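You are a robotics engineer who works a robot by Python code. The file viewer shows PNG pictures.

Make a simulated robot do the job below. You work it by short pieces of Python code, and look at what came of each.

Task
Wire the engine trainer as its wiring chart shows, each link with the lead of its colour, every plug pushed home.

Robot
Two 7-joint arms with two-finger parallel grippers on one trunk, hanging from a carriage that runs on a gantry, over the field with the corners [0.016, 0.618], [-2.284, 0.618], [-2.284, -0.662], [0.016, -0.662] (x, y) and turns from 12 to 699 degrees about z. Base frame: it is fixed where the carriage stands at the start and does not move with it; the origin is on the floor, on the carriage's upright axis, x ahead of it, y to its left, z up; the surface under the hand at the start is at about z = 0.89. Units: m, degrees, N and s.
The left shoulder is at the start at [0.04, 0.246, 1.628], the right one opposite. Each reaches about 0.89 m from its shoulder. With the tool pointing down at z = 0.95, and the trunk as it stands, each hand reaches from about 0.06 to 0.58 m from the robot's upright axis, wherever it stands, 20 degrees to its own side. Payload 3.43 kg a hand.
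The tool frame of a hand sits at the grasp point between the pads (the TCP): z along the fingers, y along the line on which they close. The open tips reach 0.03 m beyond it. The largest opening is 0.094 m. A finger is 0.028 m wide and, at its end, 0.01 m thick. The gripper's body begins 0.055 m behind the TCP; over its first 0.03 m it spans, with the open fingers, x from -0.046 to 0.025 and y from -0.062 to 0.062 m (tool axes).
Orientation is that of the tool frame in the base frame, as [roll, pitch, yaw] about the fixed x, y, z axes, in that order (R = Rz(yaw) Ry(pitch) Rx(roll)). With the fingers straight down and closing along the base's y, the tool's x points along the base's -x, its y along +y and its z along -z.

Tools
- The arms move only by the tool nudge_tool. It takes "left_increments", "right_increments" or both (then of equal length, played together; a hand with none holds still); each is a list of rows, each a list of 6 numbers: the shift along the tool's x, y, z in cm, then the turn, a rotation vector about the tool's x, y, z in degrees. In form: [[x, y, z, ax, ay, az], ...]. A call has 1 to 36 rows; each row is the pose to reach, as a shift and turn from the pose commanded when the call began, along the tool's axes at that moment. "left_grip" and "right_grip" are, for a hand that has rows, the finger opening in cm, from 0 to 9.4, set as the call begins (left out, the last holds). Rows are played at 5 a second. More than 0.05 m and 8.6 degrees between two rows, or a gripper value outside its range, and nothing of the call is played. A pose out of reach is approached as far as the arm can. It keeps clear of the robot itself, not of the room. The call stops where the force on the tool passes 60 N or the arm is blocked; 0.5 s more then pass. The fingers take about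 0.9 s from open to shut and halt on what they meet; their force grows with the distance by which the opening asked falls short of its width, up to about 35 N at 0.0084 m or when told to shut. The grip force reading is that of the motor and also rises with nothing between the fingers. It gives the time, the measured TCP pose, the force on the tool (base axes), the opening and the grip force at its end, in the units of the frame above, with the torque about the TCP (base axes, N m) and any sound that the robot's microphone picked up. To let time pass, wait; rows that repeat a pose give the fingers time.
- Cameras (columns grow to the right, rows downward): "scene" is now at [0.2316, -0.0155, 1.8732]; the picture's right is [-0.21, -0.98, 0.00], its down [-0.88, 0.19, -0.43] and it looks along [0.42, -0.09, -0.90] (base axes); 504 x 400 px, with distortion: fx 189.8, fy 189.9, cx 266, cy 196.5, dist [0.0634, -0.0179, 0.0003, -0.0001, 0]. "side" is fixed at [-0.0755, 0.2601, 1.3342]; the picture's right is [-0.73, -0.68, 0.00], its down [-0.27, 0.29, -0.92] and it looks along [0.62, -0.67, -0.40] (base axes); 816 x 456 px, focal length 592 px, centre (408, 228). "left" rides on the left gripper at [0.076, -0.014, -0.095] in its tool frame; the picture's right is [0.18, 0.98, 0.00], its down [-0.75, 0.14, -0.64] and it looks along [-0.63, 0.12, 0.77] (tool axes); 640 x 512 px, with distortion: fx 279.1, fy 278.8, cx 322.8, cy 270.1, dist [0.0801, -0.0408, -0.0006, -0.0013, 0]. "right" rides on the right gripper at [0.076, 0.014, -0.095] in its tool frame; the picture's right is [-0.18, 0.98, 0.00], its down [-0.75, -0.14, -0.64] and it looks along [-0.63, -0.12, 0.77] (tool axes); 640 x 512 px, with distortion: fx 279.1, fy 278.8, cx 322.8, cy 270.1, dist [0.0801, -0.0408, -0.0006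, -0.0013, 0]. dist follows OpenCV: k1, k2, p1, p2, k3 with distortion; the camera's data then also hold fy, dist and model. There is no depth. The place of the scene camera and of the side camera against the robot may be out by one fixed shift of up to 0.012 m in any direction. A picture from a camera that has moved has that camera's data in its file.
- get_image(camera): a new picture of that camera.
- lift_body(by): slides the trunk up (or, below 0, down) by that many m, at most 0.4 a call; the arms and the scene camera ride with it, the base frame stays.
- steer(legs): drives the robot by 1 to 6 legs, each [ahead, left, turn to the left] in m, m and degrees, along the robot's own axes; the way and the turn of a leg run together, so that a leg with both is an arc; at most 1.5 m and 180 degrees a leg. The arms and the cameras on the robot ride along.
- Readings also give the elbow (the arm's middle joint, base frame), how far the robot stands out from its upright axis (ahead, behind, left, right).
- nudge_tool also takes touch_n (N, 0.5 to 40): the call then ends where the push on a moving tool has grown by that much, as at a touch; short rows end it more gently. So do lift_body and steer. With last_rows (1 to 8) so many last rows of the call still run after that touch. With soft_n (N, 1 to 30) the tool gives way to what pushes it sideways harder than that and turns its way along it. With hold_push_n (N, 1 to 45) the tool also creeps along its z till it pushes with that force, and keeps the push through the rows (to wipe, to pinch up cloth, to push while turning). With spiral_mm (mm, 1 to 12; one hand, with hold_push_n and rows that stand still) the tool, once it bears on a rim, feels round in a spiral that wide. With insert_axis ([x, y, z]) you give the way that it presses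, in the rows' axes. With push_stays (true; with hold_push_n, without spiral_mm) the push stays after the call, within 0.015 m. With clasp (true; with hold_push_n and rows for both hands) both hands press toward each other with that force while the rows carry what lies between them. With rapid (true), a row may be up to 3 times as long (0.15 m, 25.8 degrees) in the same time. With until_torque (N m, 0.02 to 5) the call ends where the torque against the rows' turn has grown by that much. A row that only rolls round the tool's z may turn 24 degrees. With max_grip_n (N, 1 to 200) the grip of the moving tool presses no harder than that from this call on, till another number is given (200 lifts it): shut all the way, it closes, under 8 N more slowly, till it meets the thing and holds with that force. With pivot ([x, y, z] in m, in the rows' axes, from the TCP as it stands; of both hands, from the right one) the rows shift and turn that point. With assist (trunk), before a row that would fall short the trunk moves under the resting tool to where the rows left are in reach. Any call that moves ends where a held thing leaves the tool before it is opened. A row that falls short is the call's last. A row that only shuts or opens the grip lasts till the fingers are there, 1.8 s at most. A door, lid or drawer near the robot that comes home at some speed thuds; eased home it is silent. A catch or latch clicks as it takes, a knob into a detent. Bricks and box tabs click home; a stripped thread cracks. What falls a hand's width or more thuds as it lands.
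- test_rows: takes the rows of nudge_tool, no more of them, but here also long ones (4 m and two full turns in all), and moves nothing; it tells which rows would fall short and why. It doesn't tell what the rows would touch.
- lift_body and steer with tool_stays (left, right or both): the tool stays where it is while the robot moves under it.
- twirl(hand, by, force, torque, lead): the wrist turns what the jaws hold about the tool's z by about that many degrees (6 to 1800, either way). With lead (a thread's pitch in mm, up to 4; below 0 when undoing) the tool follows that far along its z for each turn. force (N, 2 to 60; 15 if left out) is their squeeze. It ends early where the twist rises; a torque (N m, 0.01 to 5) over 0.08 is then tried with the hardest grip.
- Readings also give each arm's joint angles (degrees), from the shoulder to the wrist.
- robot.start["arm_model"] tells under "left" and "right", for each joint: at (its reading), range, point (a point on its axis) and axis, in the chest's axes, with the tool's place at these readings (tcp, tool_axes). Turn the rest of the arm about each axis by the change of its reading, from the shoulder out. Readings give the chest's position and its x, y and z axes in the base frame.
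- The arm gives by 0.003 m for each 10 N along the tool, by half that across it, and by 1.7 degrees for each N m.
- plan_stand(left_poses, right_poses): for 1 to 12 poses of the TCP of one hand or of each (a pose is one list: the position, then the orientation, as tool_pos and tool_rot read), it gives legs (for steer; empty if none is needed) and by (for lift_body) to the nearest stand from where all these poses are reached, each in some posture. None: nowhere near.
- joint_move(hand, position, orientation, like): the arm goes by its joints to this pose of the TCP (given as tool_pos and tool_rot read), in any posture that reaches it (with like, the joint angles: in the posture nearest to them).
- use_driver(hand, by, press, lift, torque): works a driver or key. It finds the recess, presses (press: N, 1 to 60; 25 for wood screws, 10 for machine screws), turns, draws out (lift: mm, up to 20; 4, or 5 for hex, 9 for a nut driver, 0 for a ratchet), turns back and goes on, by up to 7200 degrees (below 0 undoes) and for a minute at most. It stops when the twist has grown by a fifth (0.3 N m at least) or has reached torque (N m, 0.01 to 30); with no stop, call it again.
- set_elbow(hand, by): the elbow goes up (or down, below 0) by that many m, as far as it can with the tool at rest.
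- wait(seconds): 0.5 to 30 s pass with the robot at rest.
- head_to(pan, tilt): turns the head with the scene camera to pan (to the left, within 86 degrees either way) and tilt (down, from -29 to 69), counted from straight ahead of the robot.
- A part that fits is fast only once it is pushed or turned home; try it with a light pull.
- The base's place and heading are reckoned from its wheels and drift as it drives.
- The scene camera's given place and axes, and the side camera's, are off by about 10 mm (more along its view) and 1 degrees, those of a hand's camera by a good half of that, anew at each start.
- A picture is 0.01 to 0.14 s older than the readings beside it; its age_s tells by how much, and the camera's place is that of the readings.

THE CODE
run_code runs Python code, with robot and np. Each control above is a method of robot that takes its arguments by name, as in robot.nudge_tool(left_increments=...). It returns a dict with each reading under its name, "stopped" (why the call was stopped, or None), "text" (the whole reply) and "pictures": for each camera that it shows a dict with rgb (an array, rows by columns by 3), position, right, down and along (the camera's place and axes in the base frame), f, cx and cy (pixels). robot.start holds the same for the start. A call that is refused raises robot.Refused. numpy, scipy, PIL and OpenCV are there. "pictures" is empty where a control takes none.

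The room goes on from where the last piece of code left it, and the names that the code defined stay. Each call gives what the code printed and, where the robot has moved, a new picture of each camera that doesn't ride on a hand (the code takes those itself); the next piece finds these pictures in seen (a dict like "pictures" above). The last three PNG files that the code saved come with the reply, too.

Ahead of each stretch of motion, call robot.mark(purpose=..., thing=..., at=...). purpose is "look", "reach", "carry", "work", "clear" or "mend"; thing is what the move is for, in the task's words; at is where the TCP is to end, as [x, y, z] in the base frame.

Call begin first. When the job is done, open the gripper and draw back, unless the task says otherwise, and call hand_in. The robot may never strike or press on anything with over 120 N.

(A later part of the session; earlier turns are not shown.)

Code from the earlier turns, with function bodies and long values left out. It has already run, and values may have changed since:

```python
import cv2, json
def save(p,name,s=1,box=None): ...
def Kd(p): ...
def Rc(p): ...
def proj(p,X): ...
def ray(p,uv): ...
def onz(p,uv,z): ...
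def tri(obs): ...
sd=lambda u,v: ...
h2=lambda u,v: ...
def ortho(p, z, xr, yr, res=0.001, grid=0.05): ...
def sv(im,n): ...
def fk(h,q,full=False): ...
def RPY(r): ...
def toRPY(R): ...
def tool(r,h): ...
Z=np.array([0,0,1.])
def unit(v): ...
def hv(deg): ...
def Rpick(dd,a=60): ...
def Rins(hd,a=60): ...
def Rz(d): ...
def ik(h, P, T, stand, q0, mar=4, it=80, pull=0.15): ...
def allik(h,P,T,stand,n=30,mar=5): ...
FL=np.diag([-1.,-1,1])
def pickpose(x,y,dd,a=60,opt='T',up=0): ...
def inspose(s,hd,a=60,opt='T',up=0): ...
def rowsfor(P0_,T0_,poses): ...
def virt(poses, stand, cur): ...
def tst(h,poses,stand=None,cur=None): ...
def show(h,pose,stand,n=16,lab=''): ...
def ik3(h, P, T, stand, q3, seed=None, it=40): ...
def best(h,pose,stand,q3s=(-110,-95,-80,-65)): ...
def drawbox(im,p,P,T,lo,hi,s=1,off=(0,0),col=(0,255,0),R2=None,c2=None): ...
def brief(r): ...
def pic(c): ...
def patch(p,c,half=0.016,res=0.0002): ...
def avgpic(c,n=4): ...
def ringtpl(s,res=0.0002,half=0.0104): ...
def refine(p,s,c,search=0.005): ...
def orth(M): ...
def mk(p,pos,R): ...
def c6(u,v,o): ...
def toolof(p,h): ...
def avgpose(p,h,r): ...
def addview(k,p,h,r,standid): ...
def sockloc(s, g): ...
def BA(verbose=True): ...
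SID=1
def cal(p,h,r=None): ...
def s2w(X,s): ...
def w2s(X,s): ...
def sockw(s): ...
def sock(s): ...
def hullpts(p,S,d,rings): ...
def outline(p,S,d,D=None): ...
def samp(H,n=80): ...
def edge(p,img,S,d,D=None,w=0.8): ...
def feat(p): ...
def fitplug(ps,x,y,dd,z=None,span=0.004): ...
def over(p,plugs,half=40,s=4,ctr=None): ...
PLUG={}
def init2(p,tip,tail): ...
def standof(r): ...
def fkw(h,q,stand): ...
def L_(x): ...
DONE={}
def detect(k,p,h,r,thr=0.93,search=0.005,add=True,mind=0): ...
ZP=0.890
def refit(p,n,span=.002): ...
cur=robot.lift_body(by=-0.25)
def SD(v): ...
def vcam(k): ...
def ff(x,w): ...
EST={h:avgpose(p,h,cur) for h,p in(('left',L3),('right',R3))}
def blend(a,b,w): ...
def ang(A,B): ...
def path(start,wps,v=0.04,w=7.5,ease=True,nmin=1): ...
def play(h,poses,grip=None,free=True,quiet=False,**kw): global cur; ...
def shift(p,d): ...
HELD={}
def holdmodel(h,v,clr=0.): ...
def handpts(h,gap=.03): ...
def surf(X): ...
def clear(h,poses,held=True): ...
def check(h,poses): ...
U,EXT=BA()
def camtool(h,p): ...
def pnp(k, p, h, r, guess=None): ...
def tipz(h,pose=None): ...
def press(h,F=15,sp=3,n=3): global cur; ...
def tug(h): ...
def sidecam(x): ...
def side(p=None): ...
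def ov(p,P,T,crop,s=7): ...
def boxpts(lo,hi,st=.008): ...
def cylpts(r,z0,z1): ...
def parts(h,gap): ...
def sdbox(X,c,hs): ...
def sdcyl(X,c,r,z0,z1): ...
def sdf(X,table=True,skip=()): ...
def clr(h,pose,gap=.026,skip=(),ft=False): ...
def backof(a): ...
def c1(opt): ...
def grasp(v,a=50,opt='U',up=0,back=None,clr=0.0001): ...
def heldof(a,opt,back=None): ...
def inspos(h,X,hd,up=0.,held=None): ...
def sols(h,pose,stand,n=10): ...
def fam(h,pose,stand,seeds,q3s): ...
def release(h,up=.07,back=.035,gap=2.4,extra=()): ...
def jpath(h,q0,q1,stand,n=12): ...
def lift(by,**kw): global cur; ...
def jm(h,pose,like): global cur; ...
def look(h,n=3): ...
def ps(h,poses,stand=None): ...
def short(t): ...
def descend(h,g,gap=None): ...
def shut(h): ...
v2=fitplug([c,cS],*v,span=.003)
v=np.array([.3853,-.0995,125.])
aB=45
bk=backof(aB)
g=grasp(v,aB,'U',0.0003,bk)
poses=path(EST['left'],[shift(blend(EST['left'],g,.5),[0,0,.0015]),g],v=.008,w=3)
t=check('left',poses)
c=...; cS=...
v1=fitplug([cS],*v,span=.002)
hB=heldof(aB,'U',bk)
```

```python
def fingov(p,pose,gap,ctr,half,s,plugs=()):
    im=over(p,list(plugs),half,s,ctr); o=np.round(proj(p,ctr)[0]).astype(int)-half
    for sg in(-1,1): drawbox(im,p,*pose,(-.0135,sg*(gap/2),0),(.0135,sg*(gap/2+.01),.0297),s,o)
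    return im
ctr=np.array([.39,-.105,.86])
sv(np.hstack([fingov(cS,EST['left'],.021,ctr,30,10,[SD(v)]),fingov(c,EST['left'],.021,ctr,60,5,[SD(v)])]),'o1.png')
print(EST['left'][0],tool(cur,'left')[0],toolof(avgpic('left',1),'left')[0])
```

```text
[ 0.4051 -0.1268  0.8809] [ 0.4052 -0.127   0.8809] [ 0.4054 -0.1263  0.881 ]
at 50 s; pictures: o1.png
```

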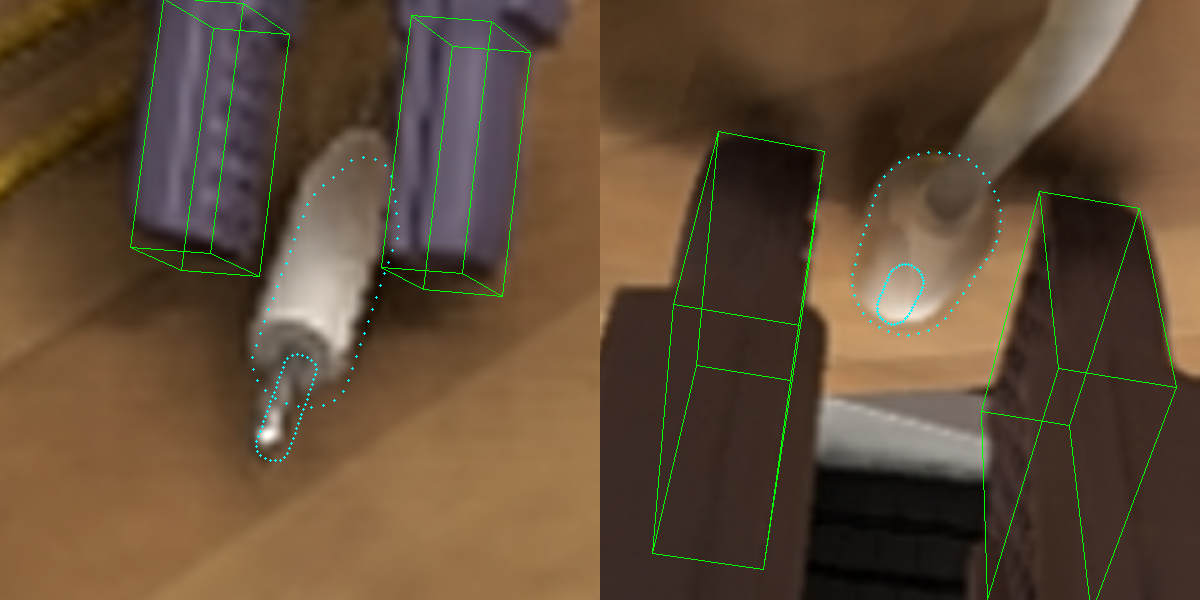

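```python
def carry(h,s,hd,hi=.09,upz=.04,via=None,go=True,v=.04,w=7.5,w0h=.04,mf=.55):
    X=sock(s); X[2]=ZP; tg=inspos(h,X,hd,upz); e=EST[h]
    w0=blend(e,tg,.07); w0=(e[0]+[0,0,w0h],w0[1]); m=shift(blend(e,tg,mf),[0,0,hi])
    poses=path(e,[w0]+(via or [m])+[tg],v=v,w=w)
    t=check(h,poses[:35]+[inspos(h,X,hd,0)]); cl=np.array([clr(h,p,.01) for p in poses])
    tips=np.array([P+T@(HELD[h][0]+.015*HELD[h][1]) for P,T in poses])
    print(len(poses),short(t),'hand clear',cl.min(0),'pin clear',np.round(sdf(tips)*1000).astype(int).tolist())
    if go and t.startswith('every') and cl.min()>3:
        robot.mark(purpose='carry',thing=WHAT+' to '+NAME(s),at=L_(tg[0])); play(h,poses); return True
NAMES={'crank':'crank sensor','cam':'cam sensor','knock':'knock sensor','oxy':'oxygen sensor','cool':'coolant sensor','ign':'ignition coil','inj':'injector','thr':'throttle','fuel':'fuel pump','warn':'warning lamp'}
def NAME(s): return NAMES.get(s,'control unit '+s)
def aim(h,s,k=None):
    p=avgpic(h,3); P,T=pnp(k or 'x',p,h,cur,guess=blend(EST[h],toolof(p,h),.35)); EST[h]=(P,T)
    S,d=HELD[h]; tip=P+T@(S+.015*d); print('tip - socket mm',np.round((tip-sock(s))*1000,1),'lean deg',round(np.degrees(np.arccos(-(T@d)[2])),1))
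    return p,(P+T@S,T@d)
shut('left'); HELD['left']=heldof(aB,'U',bk); WHAT='white lead, second plug'
p5=avgpic('left',2)
if .008<cur['left_finger_gap']<.012 and carry('left','knock',172):
    p,w=aim('left','knock'); cS=side(); cR=look('right')
    sv(np.hstack([over(camtool('left',p5),[HELD['left']],40,5),over(camtool('left',p),[HELD['left']],40,5),over(cS,[w],25,8),over(cR,[w],25,8)]),'o1.png'); save(p,'l.png',2,(0,0,640,400))
```

```text
t 50.5 left n 1 stop: None err mm [ 0.  -0.3 -0.2] deg 0.1 F [0.1, 0.3, 0.3] gap 0.01 35.2 q [40, 13, -50, 19, -70, -73, -148] []
17 OK hand clear [24 69 29] pin clear [19, 43, 61, 78, 89, 87, 69, 64, 73, 72, 39, 28, 51, 46, 20, 19, 25]
t 54.7 left n 17 stop: None err mm [ 0.5 -0.5  1. ] deg 0.2 F [0.4, 0.1, -0.6] gap 0.01 35.0 q [37, 0, -74, 53, 8, -45, -119] []
x [('cam', [0.4, -0.4]), ('oxy', [0.4, -0.1]), ('cool', [0.3, 0.1])]
pnp shift mm [-0.53  0.16  0.74] deg [-0.08 -0.   -0.02] rms px 0.02
tip - socket mm [-0.8 -0.1 26.7] lean deg 0.2
at 55 s; pictures: scene, side, o1.png, l.png
```

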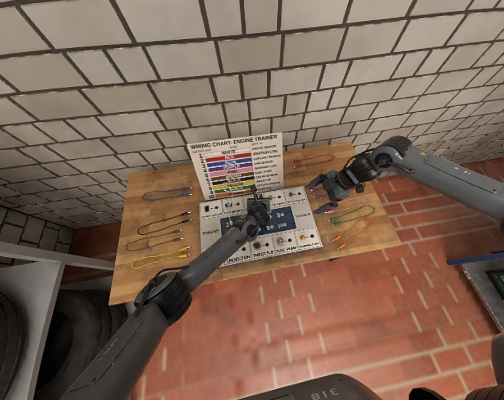

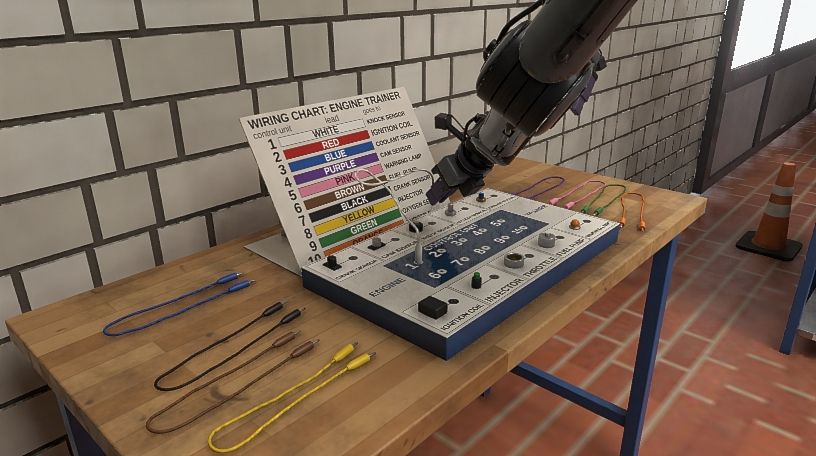

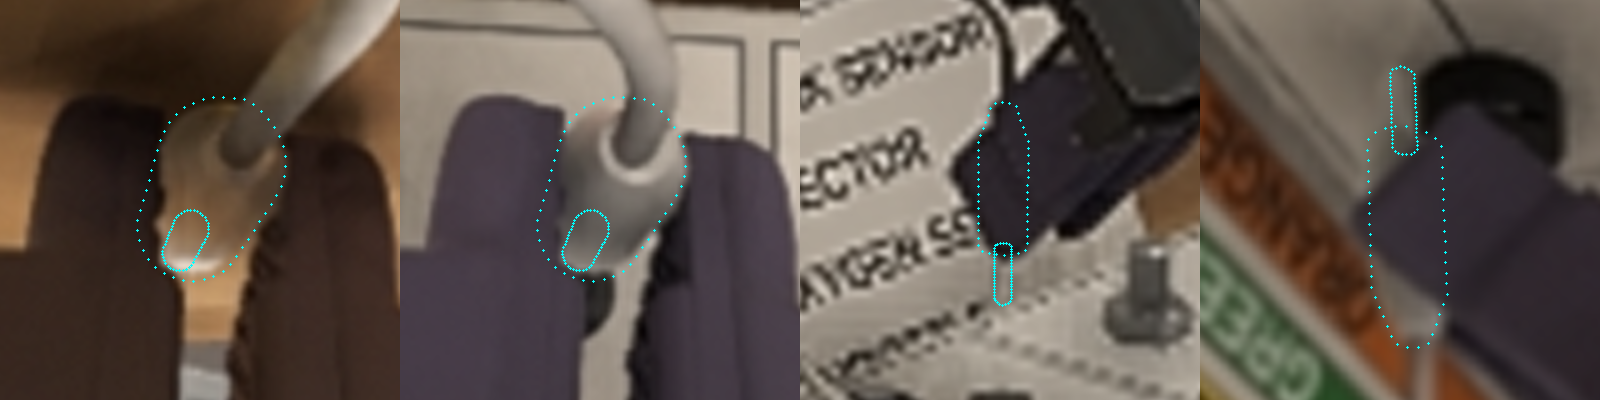

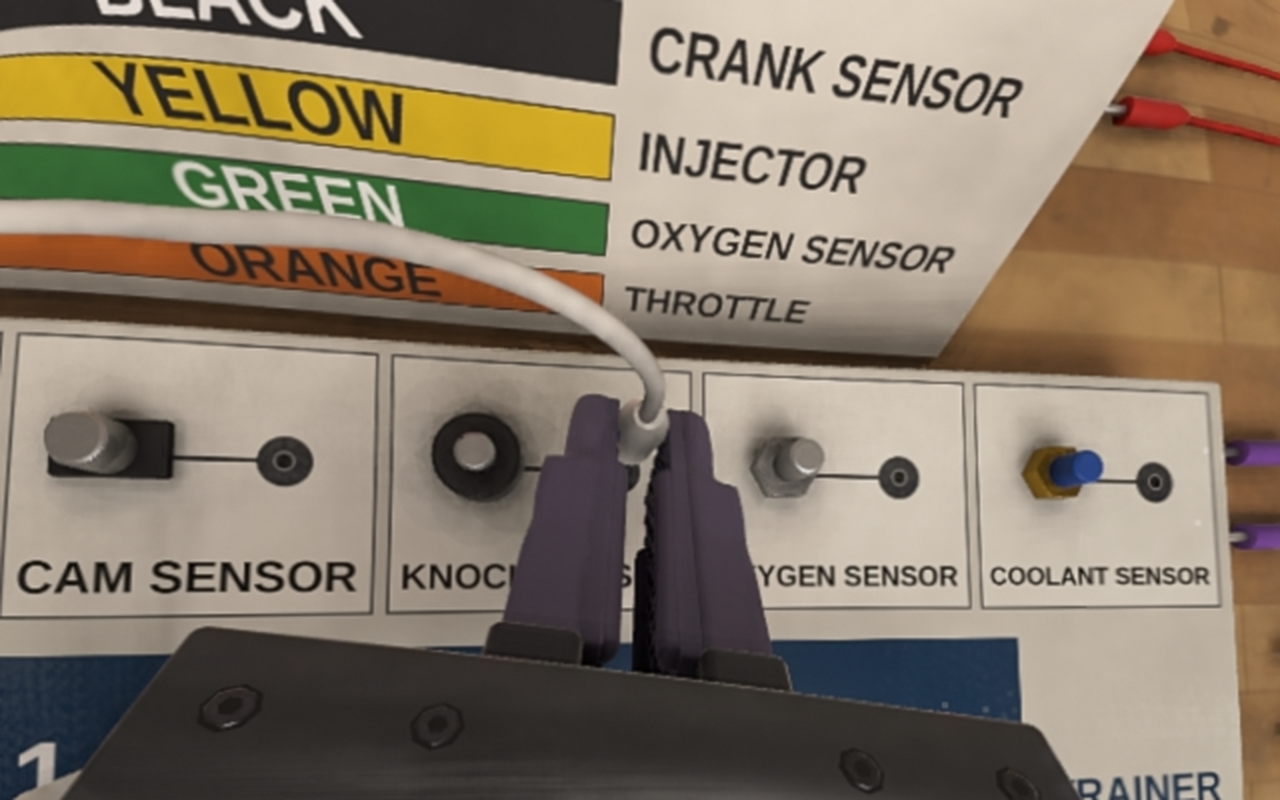

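```python
def insert(h,s,hd,off=(0,0,0),F=15):
    X=sock(s)+off; X[2]=ZP
    robot.mark(purpose='work',thing=WHAT+' into '+NAME(s),at=L_(inspos(h,X,hd,0)[0]))
    z0=tipz(h,EST[h]); poses=[inspos(h,X,hd,u) for u in(z0-.35*(z0-.0165),z0-.75*(z0-.0165),.018,.0165)]
    play(h,poses,touch_n=5)
    press(h,F)
    ok='snap' in str(cur.get('heard','')) and abs(tipz(h))<.004
    p=avgpic(h,2); P,T=pnp('x',p,h,cur); print('seated: shoulder - socket mm',np.round((P+T@HELD[h][0]-X)*1000,1))
    if ok:
        tug(h); ok=bool(cur['stopped'])
    return ok
ok=insert('left','knock',172); print(ok)
save(side(),'s.png',4,(300,130,560,330))
```

```text
t 56.4 left n 4 stop: None err mm [-0.3  0.7 -0.2] deg 0.3 F [-0.4, -0.1, -0.4] gap 0.01 35.2 q [37, -4, -75, 44, 9, -40, -118] []
t 59.6 press: stopped in row 3 (left hand): it sank and bears again, or is held from two sides; the commanded pose is now the measured one F [2.4, -0.3, 0.3] tq [-0.05, 0.06, -0.04] gap 0.01 shoulder mm 3.1 {'left_mean force': [-2.18, 0.59, 6.59], 'right_mean force': [-0.13, 0.07, 0.19], 'the left tool went since the first touch': [-0.002, 0.0002, -0.0102], 'stopped in row 3 (left hand)': 'it sank and bears again, or is held from two sides; the commanded pose is now the measured one'}
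x [('cam', [0.4, -0.2]), ('oxy', [0.6, 1.1])]
pnp shift mm [-0.73 -0.32  0.92] deg [-0.   -0.   -0.05] rms px 0.01
seated: shoulder - socket mm [-1.5  0.3  3.6]
False
at 60 s; pictures: scene, side, s.png
```

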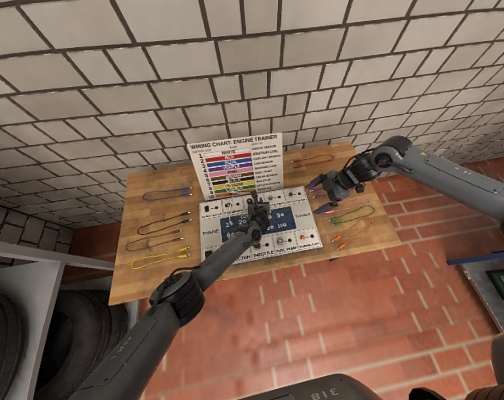

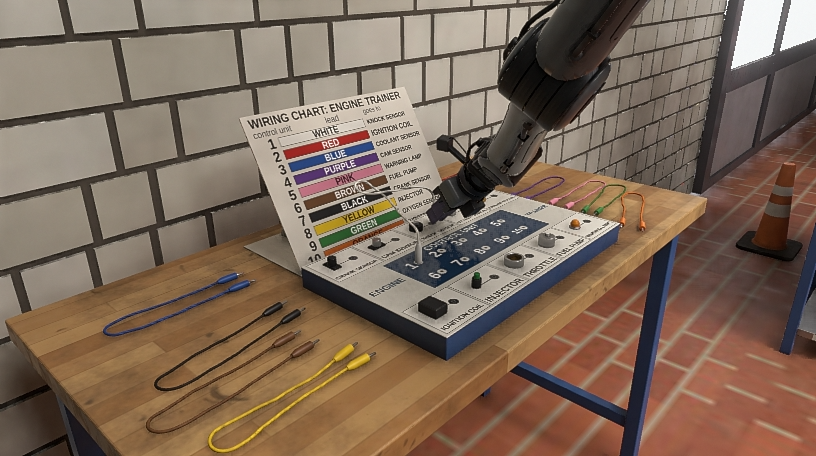

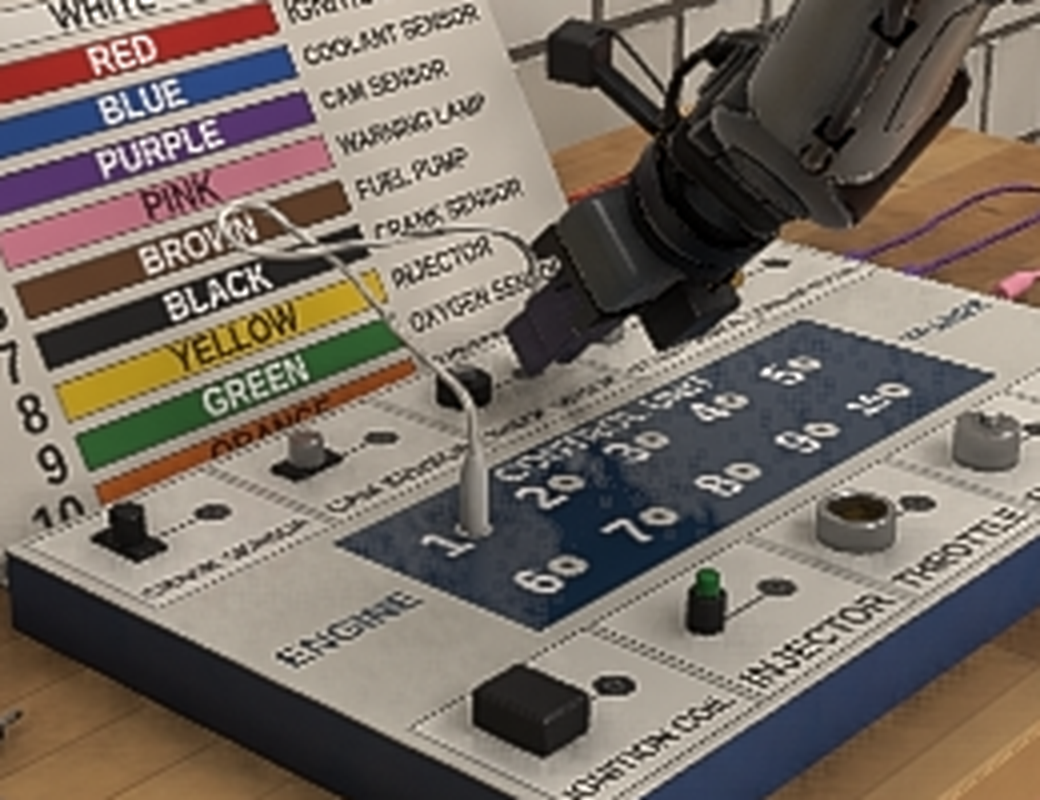

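```python
def seat(h,s,hd,F=20,deep=.005,off=(0,0,0)):
    X=sock(s)+off; X[2]=ZP; z0=tipz(h,EST[h]); poses=[]
    us=np.r_[np.arange(z0,.004,-.002),np.arange(min(z0,.004),-deep-1e-6,-.001)]
    for u in us:
        poses.append(shift(inspos(h,X,hd,u),-hv(hd)*max(0,.002-u)*.15))
    play(h,poses,touch_n=F,free=False,quiet=True)
    print('t',cur['clock'],'seat:',(cur['stopped'] or 'no stop')[:30],len(poses),'F',cur[h+'_wrist_force'],'shoulder mm',round(tipz(h)*1000,1),'heard',cur.get('heard'))
p=avgpic('left',2); EST['left']=pnp('x',p,'left',cur)
EST['left']=shift(EST['left'],[-.0004,0,0])
seat('left','knock',172)
p=avgpic('left',2); P,T=pnp('x',p,'left',cur); print((P+T@HELD['left'][0]-sock('knock'))*1000)
sv(over(camtool('left',p),[HELD['left']],40,6),'o1.png')
```

```text
x [('cam', [0.4, -0.2]), ('oxy', [0.6, 1.1])]
pnp shift mm [-0.73 -0.32  0.92] deg [-0.   -0.   -0.05] rms px 0.01
t 61.8 seat: no stop 9 F [-5.3, 2.8, 10.6] shoulder mm -0.8 heard snap
x [('cam', [1.1, -0.2]), ('oxy', [1.1, 0.7])]
pnp shift mm [-1.24 -0.18  0.58] deg [-0.   -0.   -0.02] rms px 0.0
[-0.3074  0.0165 -0.9286]
at 62 s; pictures: scene, side, o1.png
```

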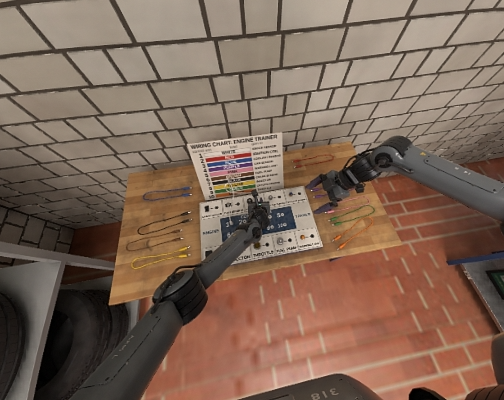

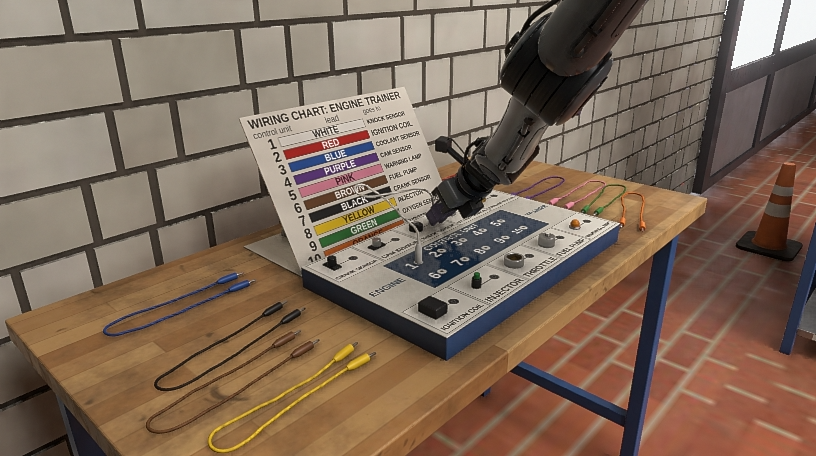

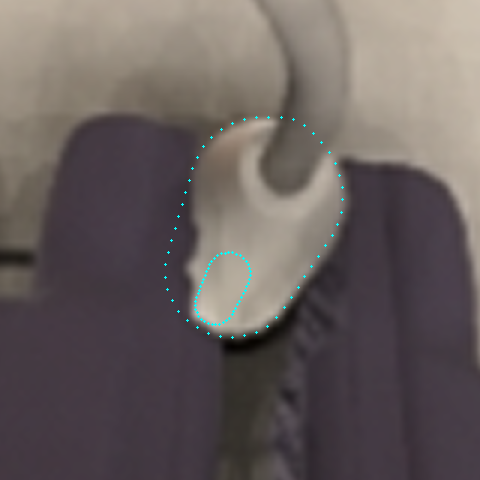

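```python
def unload_tug(h,dz,lat=(0,0,0)):
    e=EST[h]; d=np.array(lat)+[0,0,dz]
    play(h,[shift(e,d*f) for f in(.5,.85,1,1,1)],free=False,quiet=True)
    print('t',cur['clock'],'tug: mean F',cur.get(h+'_mean force'),'shoulder mm',round(tipz(h)*1000,1),'heard',cur.get('heard'))
unload_tug('left',.0042+.0008,hv(172)*.001)
DONE['knock']='white'
```

```text
t 62.8 tug: mean F [2.72, -1.72, -5.68] shoulder mm -0.8 heard None
at 63 s; pictures: scene, side
```

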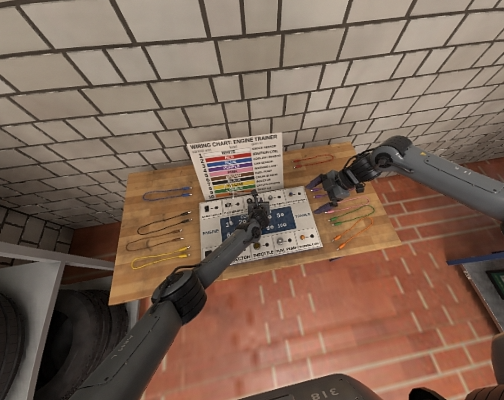

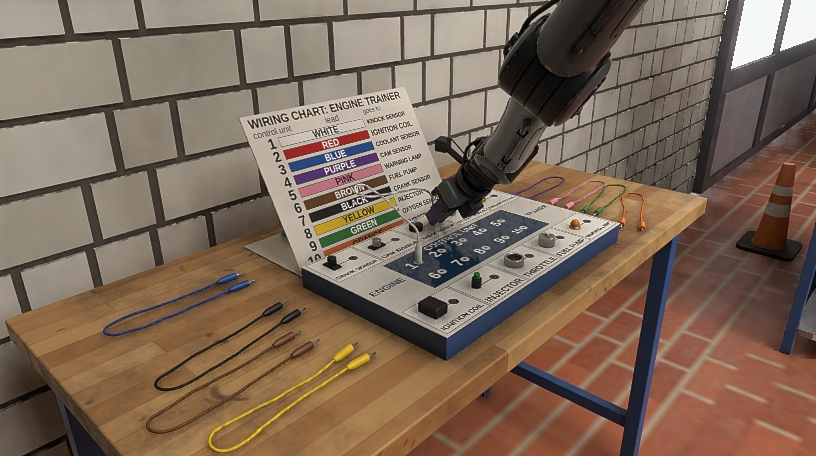

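```python
seedU=[[45,40,0,80,-30,0,0]]
def famA(h,pose,stand,q3s=(-125,-110,-95,-80,-65)):
    sg=1 if h=='left' else -1
    return fam(h,pose,stand,[[55,40,0,80,-40,0,0],[55,25,0,80,-30,-50,-60*sg],[55,25,0,80,-30,-50,60*sg]],q3s)
print(np.round(famA('right',grasp(PLUG['purple0']),(0.016,-.62,1.35,10))[1]))
def toppose(x,y,z,dd,a=75):
    T=Rpick(dd,a)@FL; S,d=heldof(50,'U'); return np.array([x,y,z])-T@(S-.036*d),T
hT=heldof(50,'T'); hU=heldof(50,'U')
for y0,z,hd in[(-.62,1.33,0),(-.66,1.36,0),(-.6,1.38,15),(-.66,1.38,15),(-.66,1.42,20),(-.6,1.42,25)]:
    stand=(0.014,y0,z,hd); o=[]
    for lab,pose in(('A',grasp(PLUG['purple0'])),('top75',toppose(.655,-1.0,1.31,92,75)),('top50',toppose(.655,-1.0,1.31,92,50)),('ins4',inspos('right',sock('4'),195,0,hU)),('B',grasp((.627,-.94,-75),50,'T')),('cam',inspos('right',sock('cam'),195,0,hT))):
        m,q,_=famA('right',pose,stand,(-125,-105,-85,-65,-45)); o.append((lab,int(m),np.round(q).astype(int).tolist()))
    print(stand); [print('    ',x) for x in o]
```

```text
[  67.   48. -110.   49.  -28.   58.   30.]
(0.014, -0.62, 1.33, 0)
     ('A', 22, [73, 32, -125, 40, -12, 65, 46])
     ('top75', 8, [97, 43, -105, 29, 14, 107, 100])
     ('top50', -99, [0, 0, 0, 0, 0, 0, 0])
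     ('ins4', 41, [35, 22, -65, 102, -28, -69, -98])
     ('B', 6, [57, 10, -65, 39, -77, -83, 6])
     ('cam', 17, [61, -6, -85, 59, -37, -50, 107])
(0.014, -0.66, 1.36, 0)
     ('A', 22, [69, 27, -125, 36, -7, 63, 50])
     ('top75', 7, [105, 34, -125, 28, -48, 108, 37])
     ('top50', -99, [0, 0, 0, 0, 0, 0, 0])
     ('ins4', 40, [51, 17, -85, 93, -32, -64, -75])
     ('B', 23, [54, 6, -65, 35, -61, -85, -7])
     ('cam', 7, [58, -15, -85, 44, -27, -47, 97])
(0.014, -0.6, 1.38, 15)
     ('A', 41, [59, 52, -105, 43, -28, 61, 26])
     ('top75', 15, [110, 74, -125, 51, 16, 100, 95])
     ('top50', -99, [0, 0, 0, 0, 0, 0, 0])
     ('ins4', 35, [63, 40, -105, 108, -29, -62, -52])
     ('B', 18, [26, 35, -45, 72, -5, -96, -58])
     ('cam', 38, [56, 16, -85, 74, -32, -55, 113])
(0.014, -0.66, 1.38, 15)
     ('A', 42, [60, 52, -105, 53, -23, 52, 33])
     ('top75', -99, [0, 0, 0, 0, 0, 0, 0])
     ('top50', -99, [0, 0, 0, 0, 0, 0, 0])
     ('ins4', 42, [66, 28, -105, 101, -41, -62, -39])
     ('B', 15, [30, 28, -45, 68, -21, -100, -43])
     ('cam', 28, [57, 5, -85, 62, -32, -54, 111])
(0.014, -0.66, 1.42, 20)
     ('A', 42, [52, 54, -105, 49, -12, 55, 38])
     ('top75', -99, [0, 0, 0, 0, 0, 0, 0])
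     ('top50', -20, [120, 61, -125, 43, -104, 65, -12])
     ('ins4', 43, [20, 31, -65, 100, 17, -66, -123])
     ('B', 20, [35, 28, -45, 53, -63, -91, 0])
     ('cam', 32, [53, 10, -85, 62, -24, -54, 108])
(0.014, -0.6, 1.42, 25)
     ('A', 42, [45, 61, -105, 45, 1, 62, 44])
     ('top75', 12, [49, 89, -65, 53, 41, 103, 115])
     ('top50', -99, [0, 0, 0, 0, 0, 0, 0])
     ('ins4', 35, [0, 36, -45, 109, 23, -61, -137])
     ('B', 9, [30, 39, -45, 58, -74, -83, 13])
     ('cam', 49, [51, 27, -85, 79, -25, -57, 113])
at 63 s; pictures: none, as the robot has not moved
```

```python
def Rtool(az,down,roll):
    # tool z at azimuth az, pitched down; roll 0 = camera underneath, +90 = camera to the right of z, 180 = on top
    z=np.cos(np.radians(down))*hv(az)-np.sin(np.radians(down))*Z; rt=hv(az-90); dn=np.cross(z,rt)
    x=np.cos(np.radians(roll))*dn+np.sin(np.radians(roll))*rt
    return np.stack([x,np.cross(z,x),z],1)
def toppose(X,az,down,roll,held=None):
    T=Rtool(az,down,roll); S,d=held or hU; return np.array(X)-T@(S-.036*d),T
stand=(0.014,-.62,1.39,17)
Tp=grasp(PLUG['purple0'])[1]; Ti=inspos('right',sock('4'),195,0,hU)[1]; print(ang(Tp,Ti))
for az,down,roll in[(60,10,60),(45,10,70),(45,20,75),(30,10,80),(30,20,90),(45,0,60),(30,0,70)]:
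    pose=toppose((.69,-1.0,1.31),az,down,roll); m,q,_=famA('right',pose,stand,(-115,-100,-85)); 
    print((az,down,roll),int(m),np.round(q),'tail dir',-pose[1]@hU[1],round(ang(Tp,pose[1])),round(ang(Ti,pose[1])))
```

```text
127.82468019305183
(60, 10, 60) 50 [ 81.  97. -85.  86. -11.  53.  19.] tail dir [ 0.077  -0.98   -0.1835] 61 106
(45, 10, 70) 43 [ 78. 103. -85.  99.  -3.  31.  16.] tail dir [-0.1333 -0.9875 -0.0835] 69 102
(45, 20, 75) 46 [ 109.  101. -100.   98.  -33.   28.    1.] tail dir [-0.1102 -0.9883  0.1057] 66 93
(30, 10, 80) 34 [  97.  106. -100.  110.   -8.    9.    5.] tail dir [-0.3536 -0.9351  0.0231] 79 99
(30, 20, 90) 35 [ 108.  105. -100.  109.  -29.    7.   -5.] tail dir [-0.302  -0.9166  0.262 ] 78 86
(45, 0, 60) 44 [ 66. 102. -85.  98.  21.  32.  33.] tail dir [-0.148  -0.9353 -0.3214] 71 116
(30, 0, 70) 35 [ 64. 105. -85. 109.  21.   9.  20.] tail dir [-0.3614 -0.9061 -0.2198] 81 112
at 63 s; pictures: none, as the robot has not moved
```

```python
def ride(pose,s_from,s_to):
    R=Rz(s_to[3]-s_from[3]); return R@(pose[0]-np.array(s_from[:3]))+np.array(s_to[:3]),R@pose[1]
sR=(0.014,-.62,1.39,17); s0=standof(cur)
parkL=(np.array([.48,-.21,1.05]),Rpick(-88,35)@FL); pk=ride(parkL,sR,s0); print(pk[0],famA('left',parkL,sR)[:2])
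P,T=EST['left']; b=-T[:,2]
p1=(P+b*.035,T); p2=(P+b*.06+[0,0,.04],T); p3=blend(p2,pk,.5); p3=(np.array([.48,-.42,1.13]),p3[1])
poses=[(P,T)]*3+path((P,T),[p1,p2,p3,pk],v=.04); t=check('left',poses); print(len(poses),short(t))
print(ride(EST['right'],s0,sR)[0])
if t.startswith('every'):
    robot.mark(purpose='clear',thing='white lead, plugged at both ends',at=L_(pk[0])); play('left',poses,grip=2.6)
    save(side(),'s.png',4,(300,130,560,330))
```

```text
[ 0.5784 -0.2466  1.1681] (np.float64(22.615853117696574), array([  88.4917,   39.3729, -110.    ,   64.6063,  -61.3841,   41.83  ,   15.761 ]))
22 OK
[ 0.5563 -0.7345  1.0115]
t 69.7 left n 22 stop: None err mm [-3.   1.5  0.9] deg 0.6 F [0.4, 0.0, -0.2] gap 0.0259 0.0 q [82, 40, -96, 62, -71, 35, 9] []
at 70 s; pictures: scene, side, s.png
```

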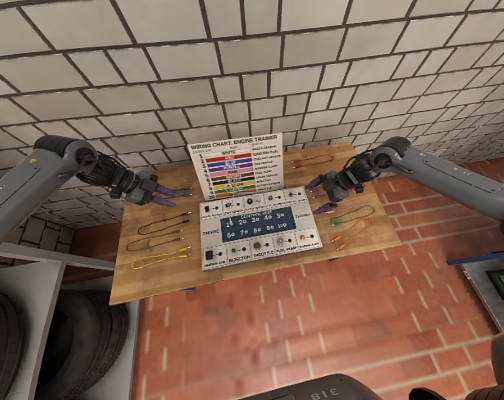

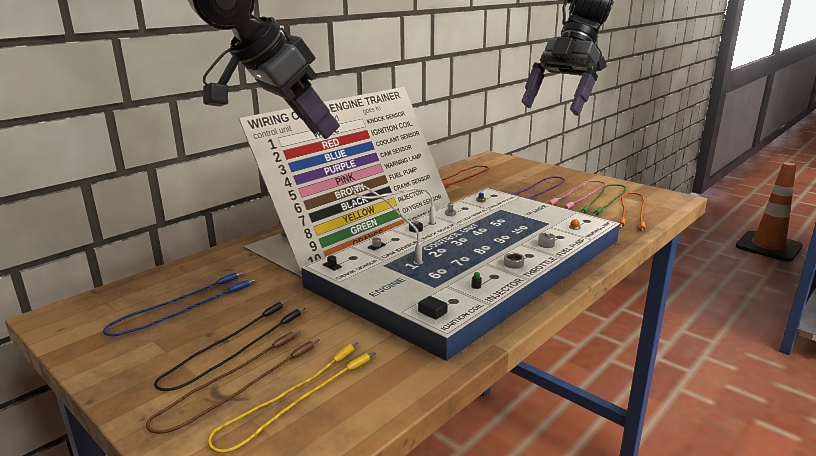

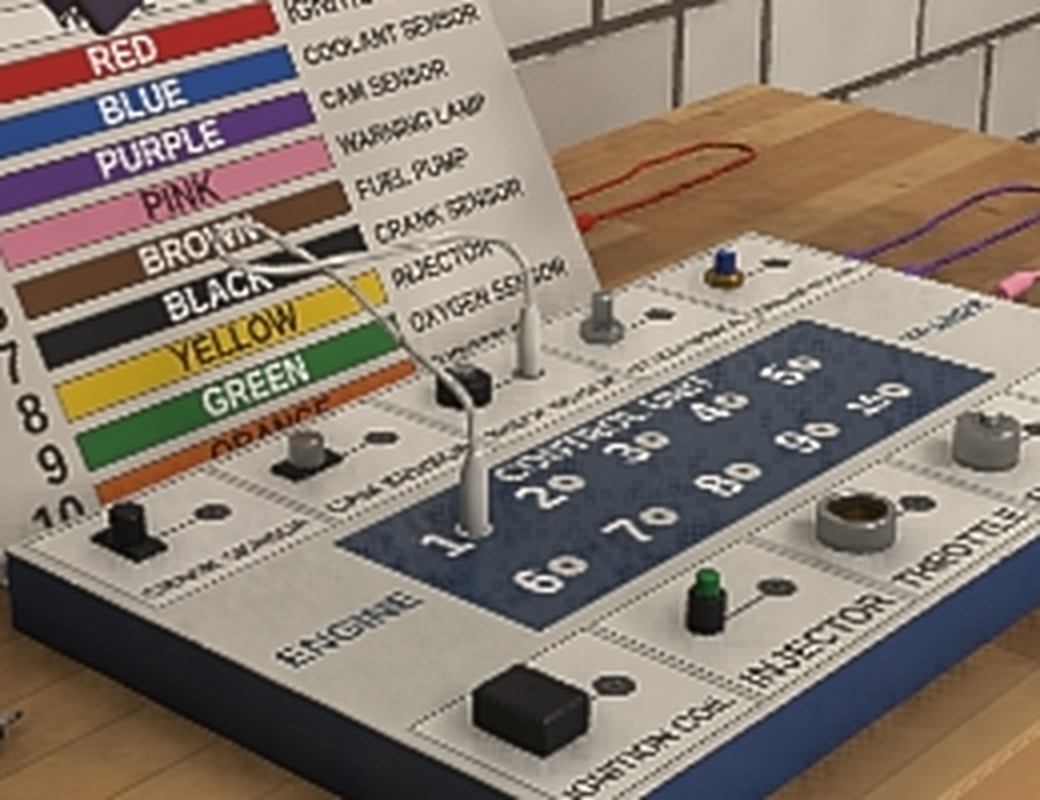

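```python
def goto(x,y,hd):
    global cur,SID
    s=standof(cur); b=cur['robot x, y, heading']; turn=hd-s[3]; d=np.array([x-s[0],y-s[1],0]); th=np.radians(turn)
    k=(th/2)/np.sin(th/2) if abs(th)>1e-4 else 1
    leg=[float(k*d@hv(s[3]+turn/2)),float(k*d@hv(s[3]+turn/2+90)),float(turn)]
    cur=robot.steer(legs=[leg]); U[('s',SID+1)]=U[('s',SID)].copy(); SID+=1
    for h in EST: EST[h]=tool(cur,h)
    print('t',cur['clock'],'steer',np.round(leg,3),cur['stopped'],np.round(standof(cur),4))
def locate(hands=('left','right'),search=.007):
    for h in hands:
        p=avgpic(h,3); k='%s%d_%.0f'%(h[0],SID,cur['clock']*10); detect(k,p,h,cur,search=search)
def BA2():
    global U,EXT
    u,EXT=BA(False); U.update(u); print('stand',SID,np.round(U[('s',SID)]*[1000,1000,57.3],2),'pan',U['pan'],'ext',np.round(U['left'][:3]*1000,1),np.round(U['right'][:3]*1000,1))
WHAT='purple lead, first plug'
robot.mark(purpose='reach',thing=WHAT,at=L_(grasp(PLUG['purple0'])[0]))
PLW={n:np.r_[s2w([v[0],v[1],0],1)[:2],v[2]] for n,v in PLUG.items()}
def plug(n):
    v=PLW[n]; return np.r_[w2s([v[0],v[1],0],SID)[:2],v[2]-np.degrees(U[('s',SID)][2])]
goto(.011,-.62,17); locate(); lift(-.118); locate(); BA2()
save(avgpic('left',2),'l.png',2,(0,0,640,400))
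```

```text
t 70.9 steer [-0.019 -0.115 16.817] None [ 0.0117 -0.6222  1.511  17.2173]
l2_709 [('2', [-0.4, 1.3]), ('6', [-0.5, 1.3]), ('7', [-0.5, 1.2]), ('crank', [-0.2, 1.8]), ('cam', [-0.1, 1.4]), ('ign', [-0.7, 1.4]), ('inj', [-0.6, 1.2]), ('thr', [-0.5, 1.3])]
r2_709 [('2', [-0.3, 1.1]), ('3', [-0.2, 1.3]), ('4', [-0.0, 1.4]), ('5', [0.1, 1.6]), ('7', [-0.3, 0.9]), ('8', [-0.1, 1.1]), ('9', [-0.1, 1.2]), ('10', [0.0, 1.4]), ('crank', [-0.7, 1.0]), ('cam', [-0.4, 1.4]), ('ign', [-0.4, 0.2]), ('inj', [-0.1, 0.4]), ('thr', [-0.0, 0.7]), ('fuel', [0.2, 0.9])]
t 72.9 lift None [0.011, -0.6212, 1.3929]
l2_729 [('6', [-1.4, 0.6]), ('crank', [-1.4, 0.6]), ('cam', [-1.7, 0.7]), ('ign', [-1.1, 0.7])]
r2_729 [('3', [0.4, -1.2]), ('4', [0.3, -1.0]), ('5', [0.2, -0.5]), ('8', [0.6, -1.1]), ('9', [0.4, -0.8]), ('10', [0.2, -0.4]), ('oxy', [0.1, -0.9]), ('fuel', [0.2, -0.5])]
stand 2 [ 0.46 -0.25 -0.09] pan [ 0.5377 -0.5417  0.8895 -0.001 ] ext [-0.2  2.8  1.5] [-2.6 -1.8 -2.5]
at 73 s; pictures: scene, side, l.png
```

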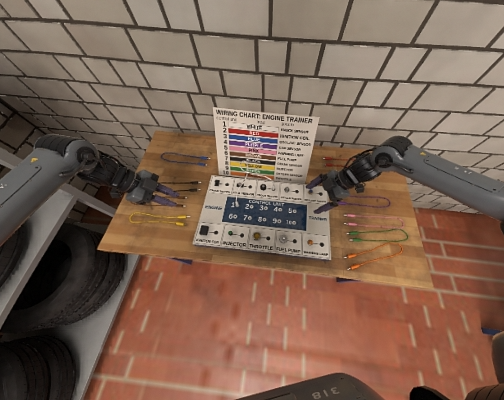

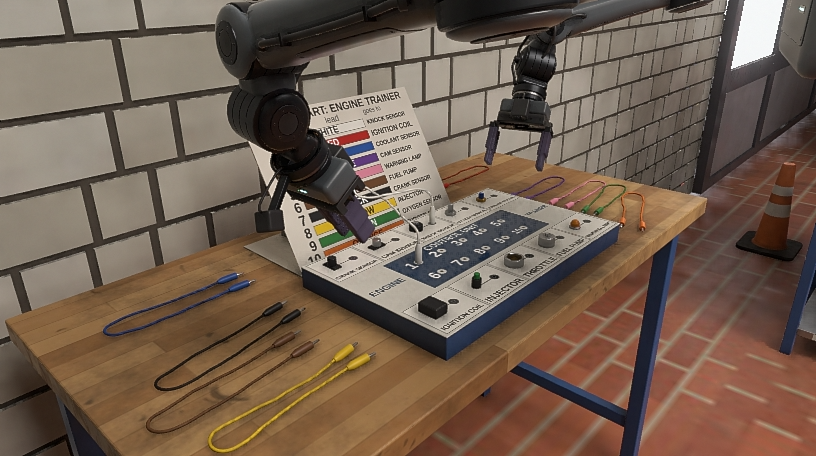

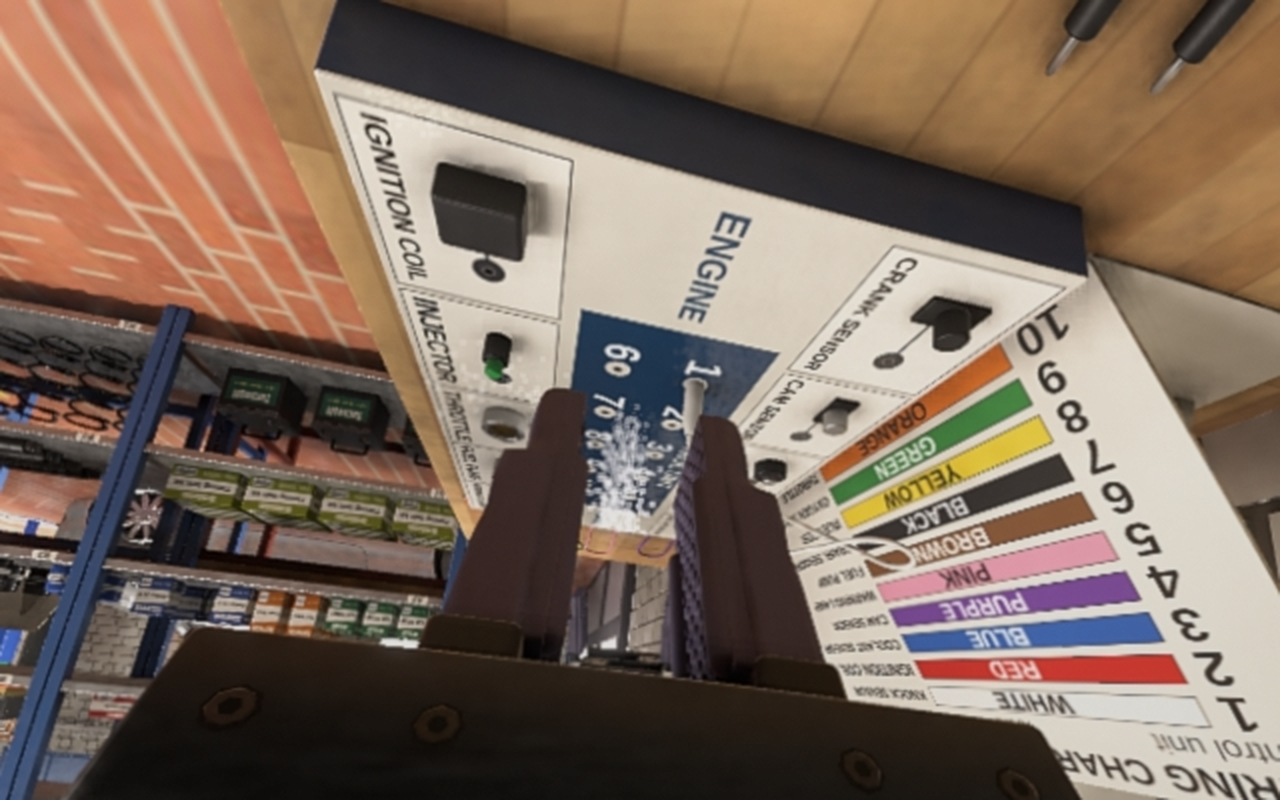

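```python
def approach(h,v,a=50,opt='U',via=(),upz=.05,gap=2.4,span=.003,go=True,v_=.04):
    pre=grasp(v,a,opt,upz); g=grasp(v,a,opt)
    poses=path(EST[h],list(via)+[pre],v=v_,w=8); t=check(h,poses[-35:]+[g]); cl=np.array([clr(h,p,ft=True) for p in poses])
    print(len(poses),short(t),'way',cl.min(0),'grasp',clr(h,g))
    if not(go and t.startswith('every') and cl.min()>3): return None
    robot.mark(purpose='reach',thing=WHAT,at=L_(g[0])); play(h,poses,grip=gap)
    return sight(h,v,span)
def sight(h,v,span=.003):
    c=look(h); v1=fitplug(c,*v,span=span); print('plug',v1,'shift',np.round((v1-v)*[1000,1000,1],1))
    sv(np.hstack([over(c,[SD(v1)],70,4),cv2.resize(c['rgb'][:400],(896,560),interpolation=cv2.INTER_CUBIC)]),'o1.png'); return v1
v=plug('purple0'); pre=grasp(v,50,'U',.05)
m=blend(EST['right'],pre,.6); m=(m[0]+[0,0,.025],m[1])
vA=approach('right',v,via=[m])
```

```text
7 OK way [50 96 68] grasp [54, 46, 18]
t 74.7 right n 7 stop: None err mm [-0.3 -0.1 -1.9] deg 0.3 F [0.6, 0.9, 0.7] gap 0.0242 0.1 q [56, 58, -88, 52, -45, 52, 15] []
plug [ 0.6151 -0.8659 92.1656] shift [ 1.5 -1.9  0.2]
at 75 s; pictures: scene, side, o1.png
```

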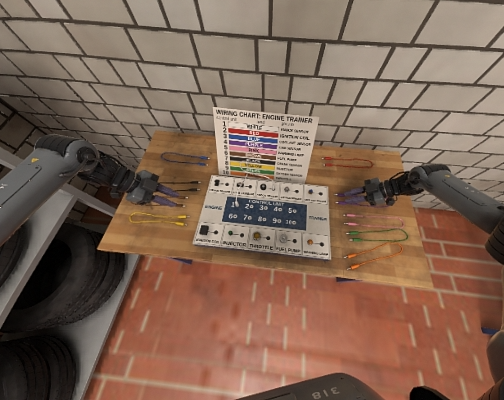

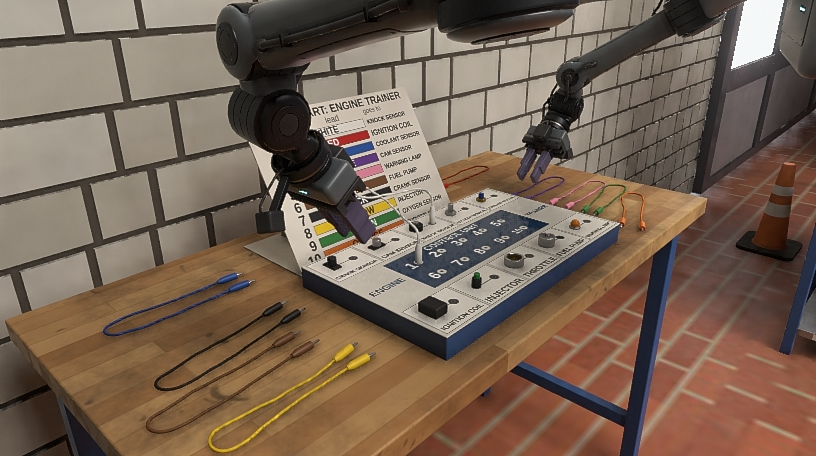

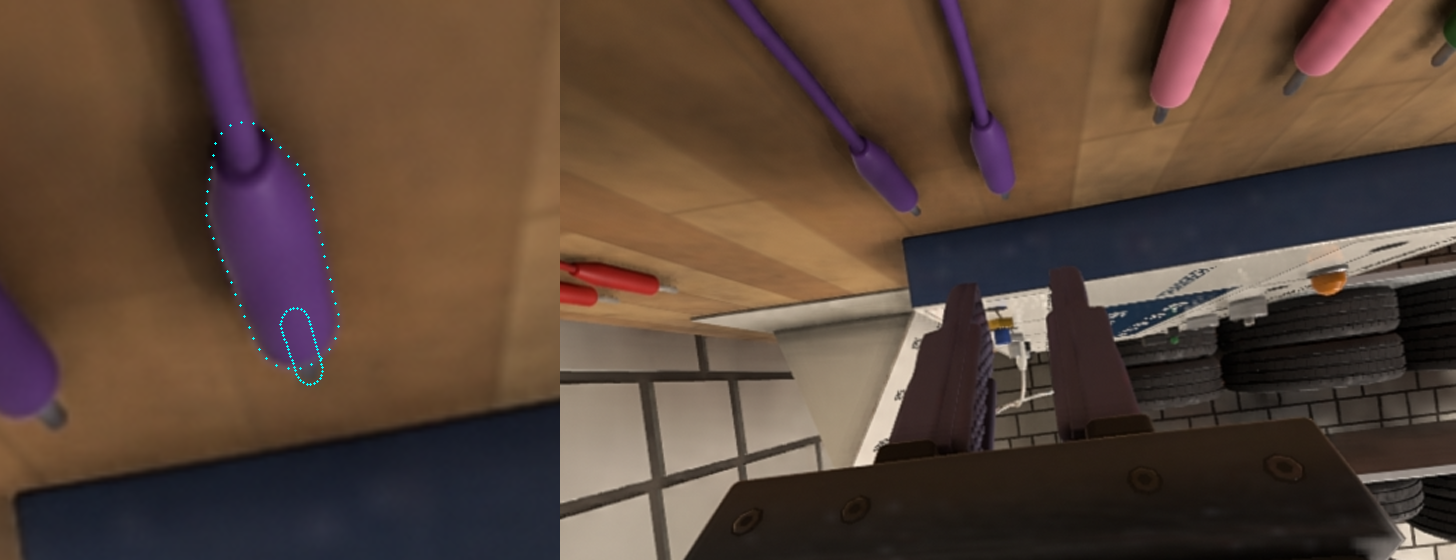

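```python
def fuse(v0,v1,w=.5):
    d=hv(v1[2])[:2]; v=v1.copy(); v[:2]+=w*((v0[:2]-v1[:2])@d)*d; return v
def pick(h,v,a=50,opt='U',back=None):
    g=grasp(v,a,opt,0,back); dz=descend(h,g); shut(h); HELD[h]=heldof(a,opt,back)
    global PH
    PH=avgpic(h,2); ok=.0088<cur[h+'_finger_gap']<.011; print('dz',round(dz,1),'held',ok); return ok
vA=fuse(v,vA)
if pick('right',vA):
    e=EST['right']; top=toppose((.665,-.965,1.32),45,20,75)
    w0=(e[0]+[0,-.008,.05],blend(e,top,.05)[1]); w1=blend(e,top,.5); w1=(w1[0]+[0,-.02,0],w1[1])
    poses=path(e,[w0,w1,top],v=.035); t=check('right',poses); print(len(poses),short(t),np.min([clr('right',p,.01) for p in poses],0))
    if t.startswith('every'):
        robot.mark(purpose='carry',thing='purple lead, lifted to trail its other plug outward',at=L_(top[0])); play('right',poses)
        cS=side(pic('side')); save(cS,'s.png',4,(440,0,700,260))
        sv(np.hstack([over(camtool('right',PH),[HELD['right']],40,5),over(camtool('right',avgpic('right',1)),[HELD['right']],40,5)]),'o1.png')
        save(pic('scene'),'c.png',5,(300,110,470,290))
```

```text
t 77.7 right n 7 stop: stopped in row 7 (right hand): the force on the tool changed by as much as was asked; the commanded pose now lies on the row's line, as far along as the tool got err mm [-1.3  0.4  1.8] deg 0.0 F [-1.1, 0.7, 0.4] gap 0.0242 0.2 q [53, 50, -93, 39, -41, 58, 14] []
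t 78.4 right n 1 stop: None err mm [-0.7  0.2  1. ] deg 0.0 F [0.4, 0.1, 0.0] gap 0.01 35.2 q [53, 50, -93, 39, -41, 58, 14] []
dz 1.2 held True
15 OK [57 59 32]
t 81.8 right n 15 stop: None err mm [ 1.5 -0.2  0.9] deg 0.4 F [-0.5, -0.4, 0.0] gap 0.01 34.9 q [60, 106, -63, 107, -14, 26, 13] []
at 83 s; pictures: scene, side, s.png, o1.png, c.png
```

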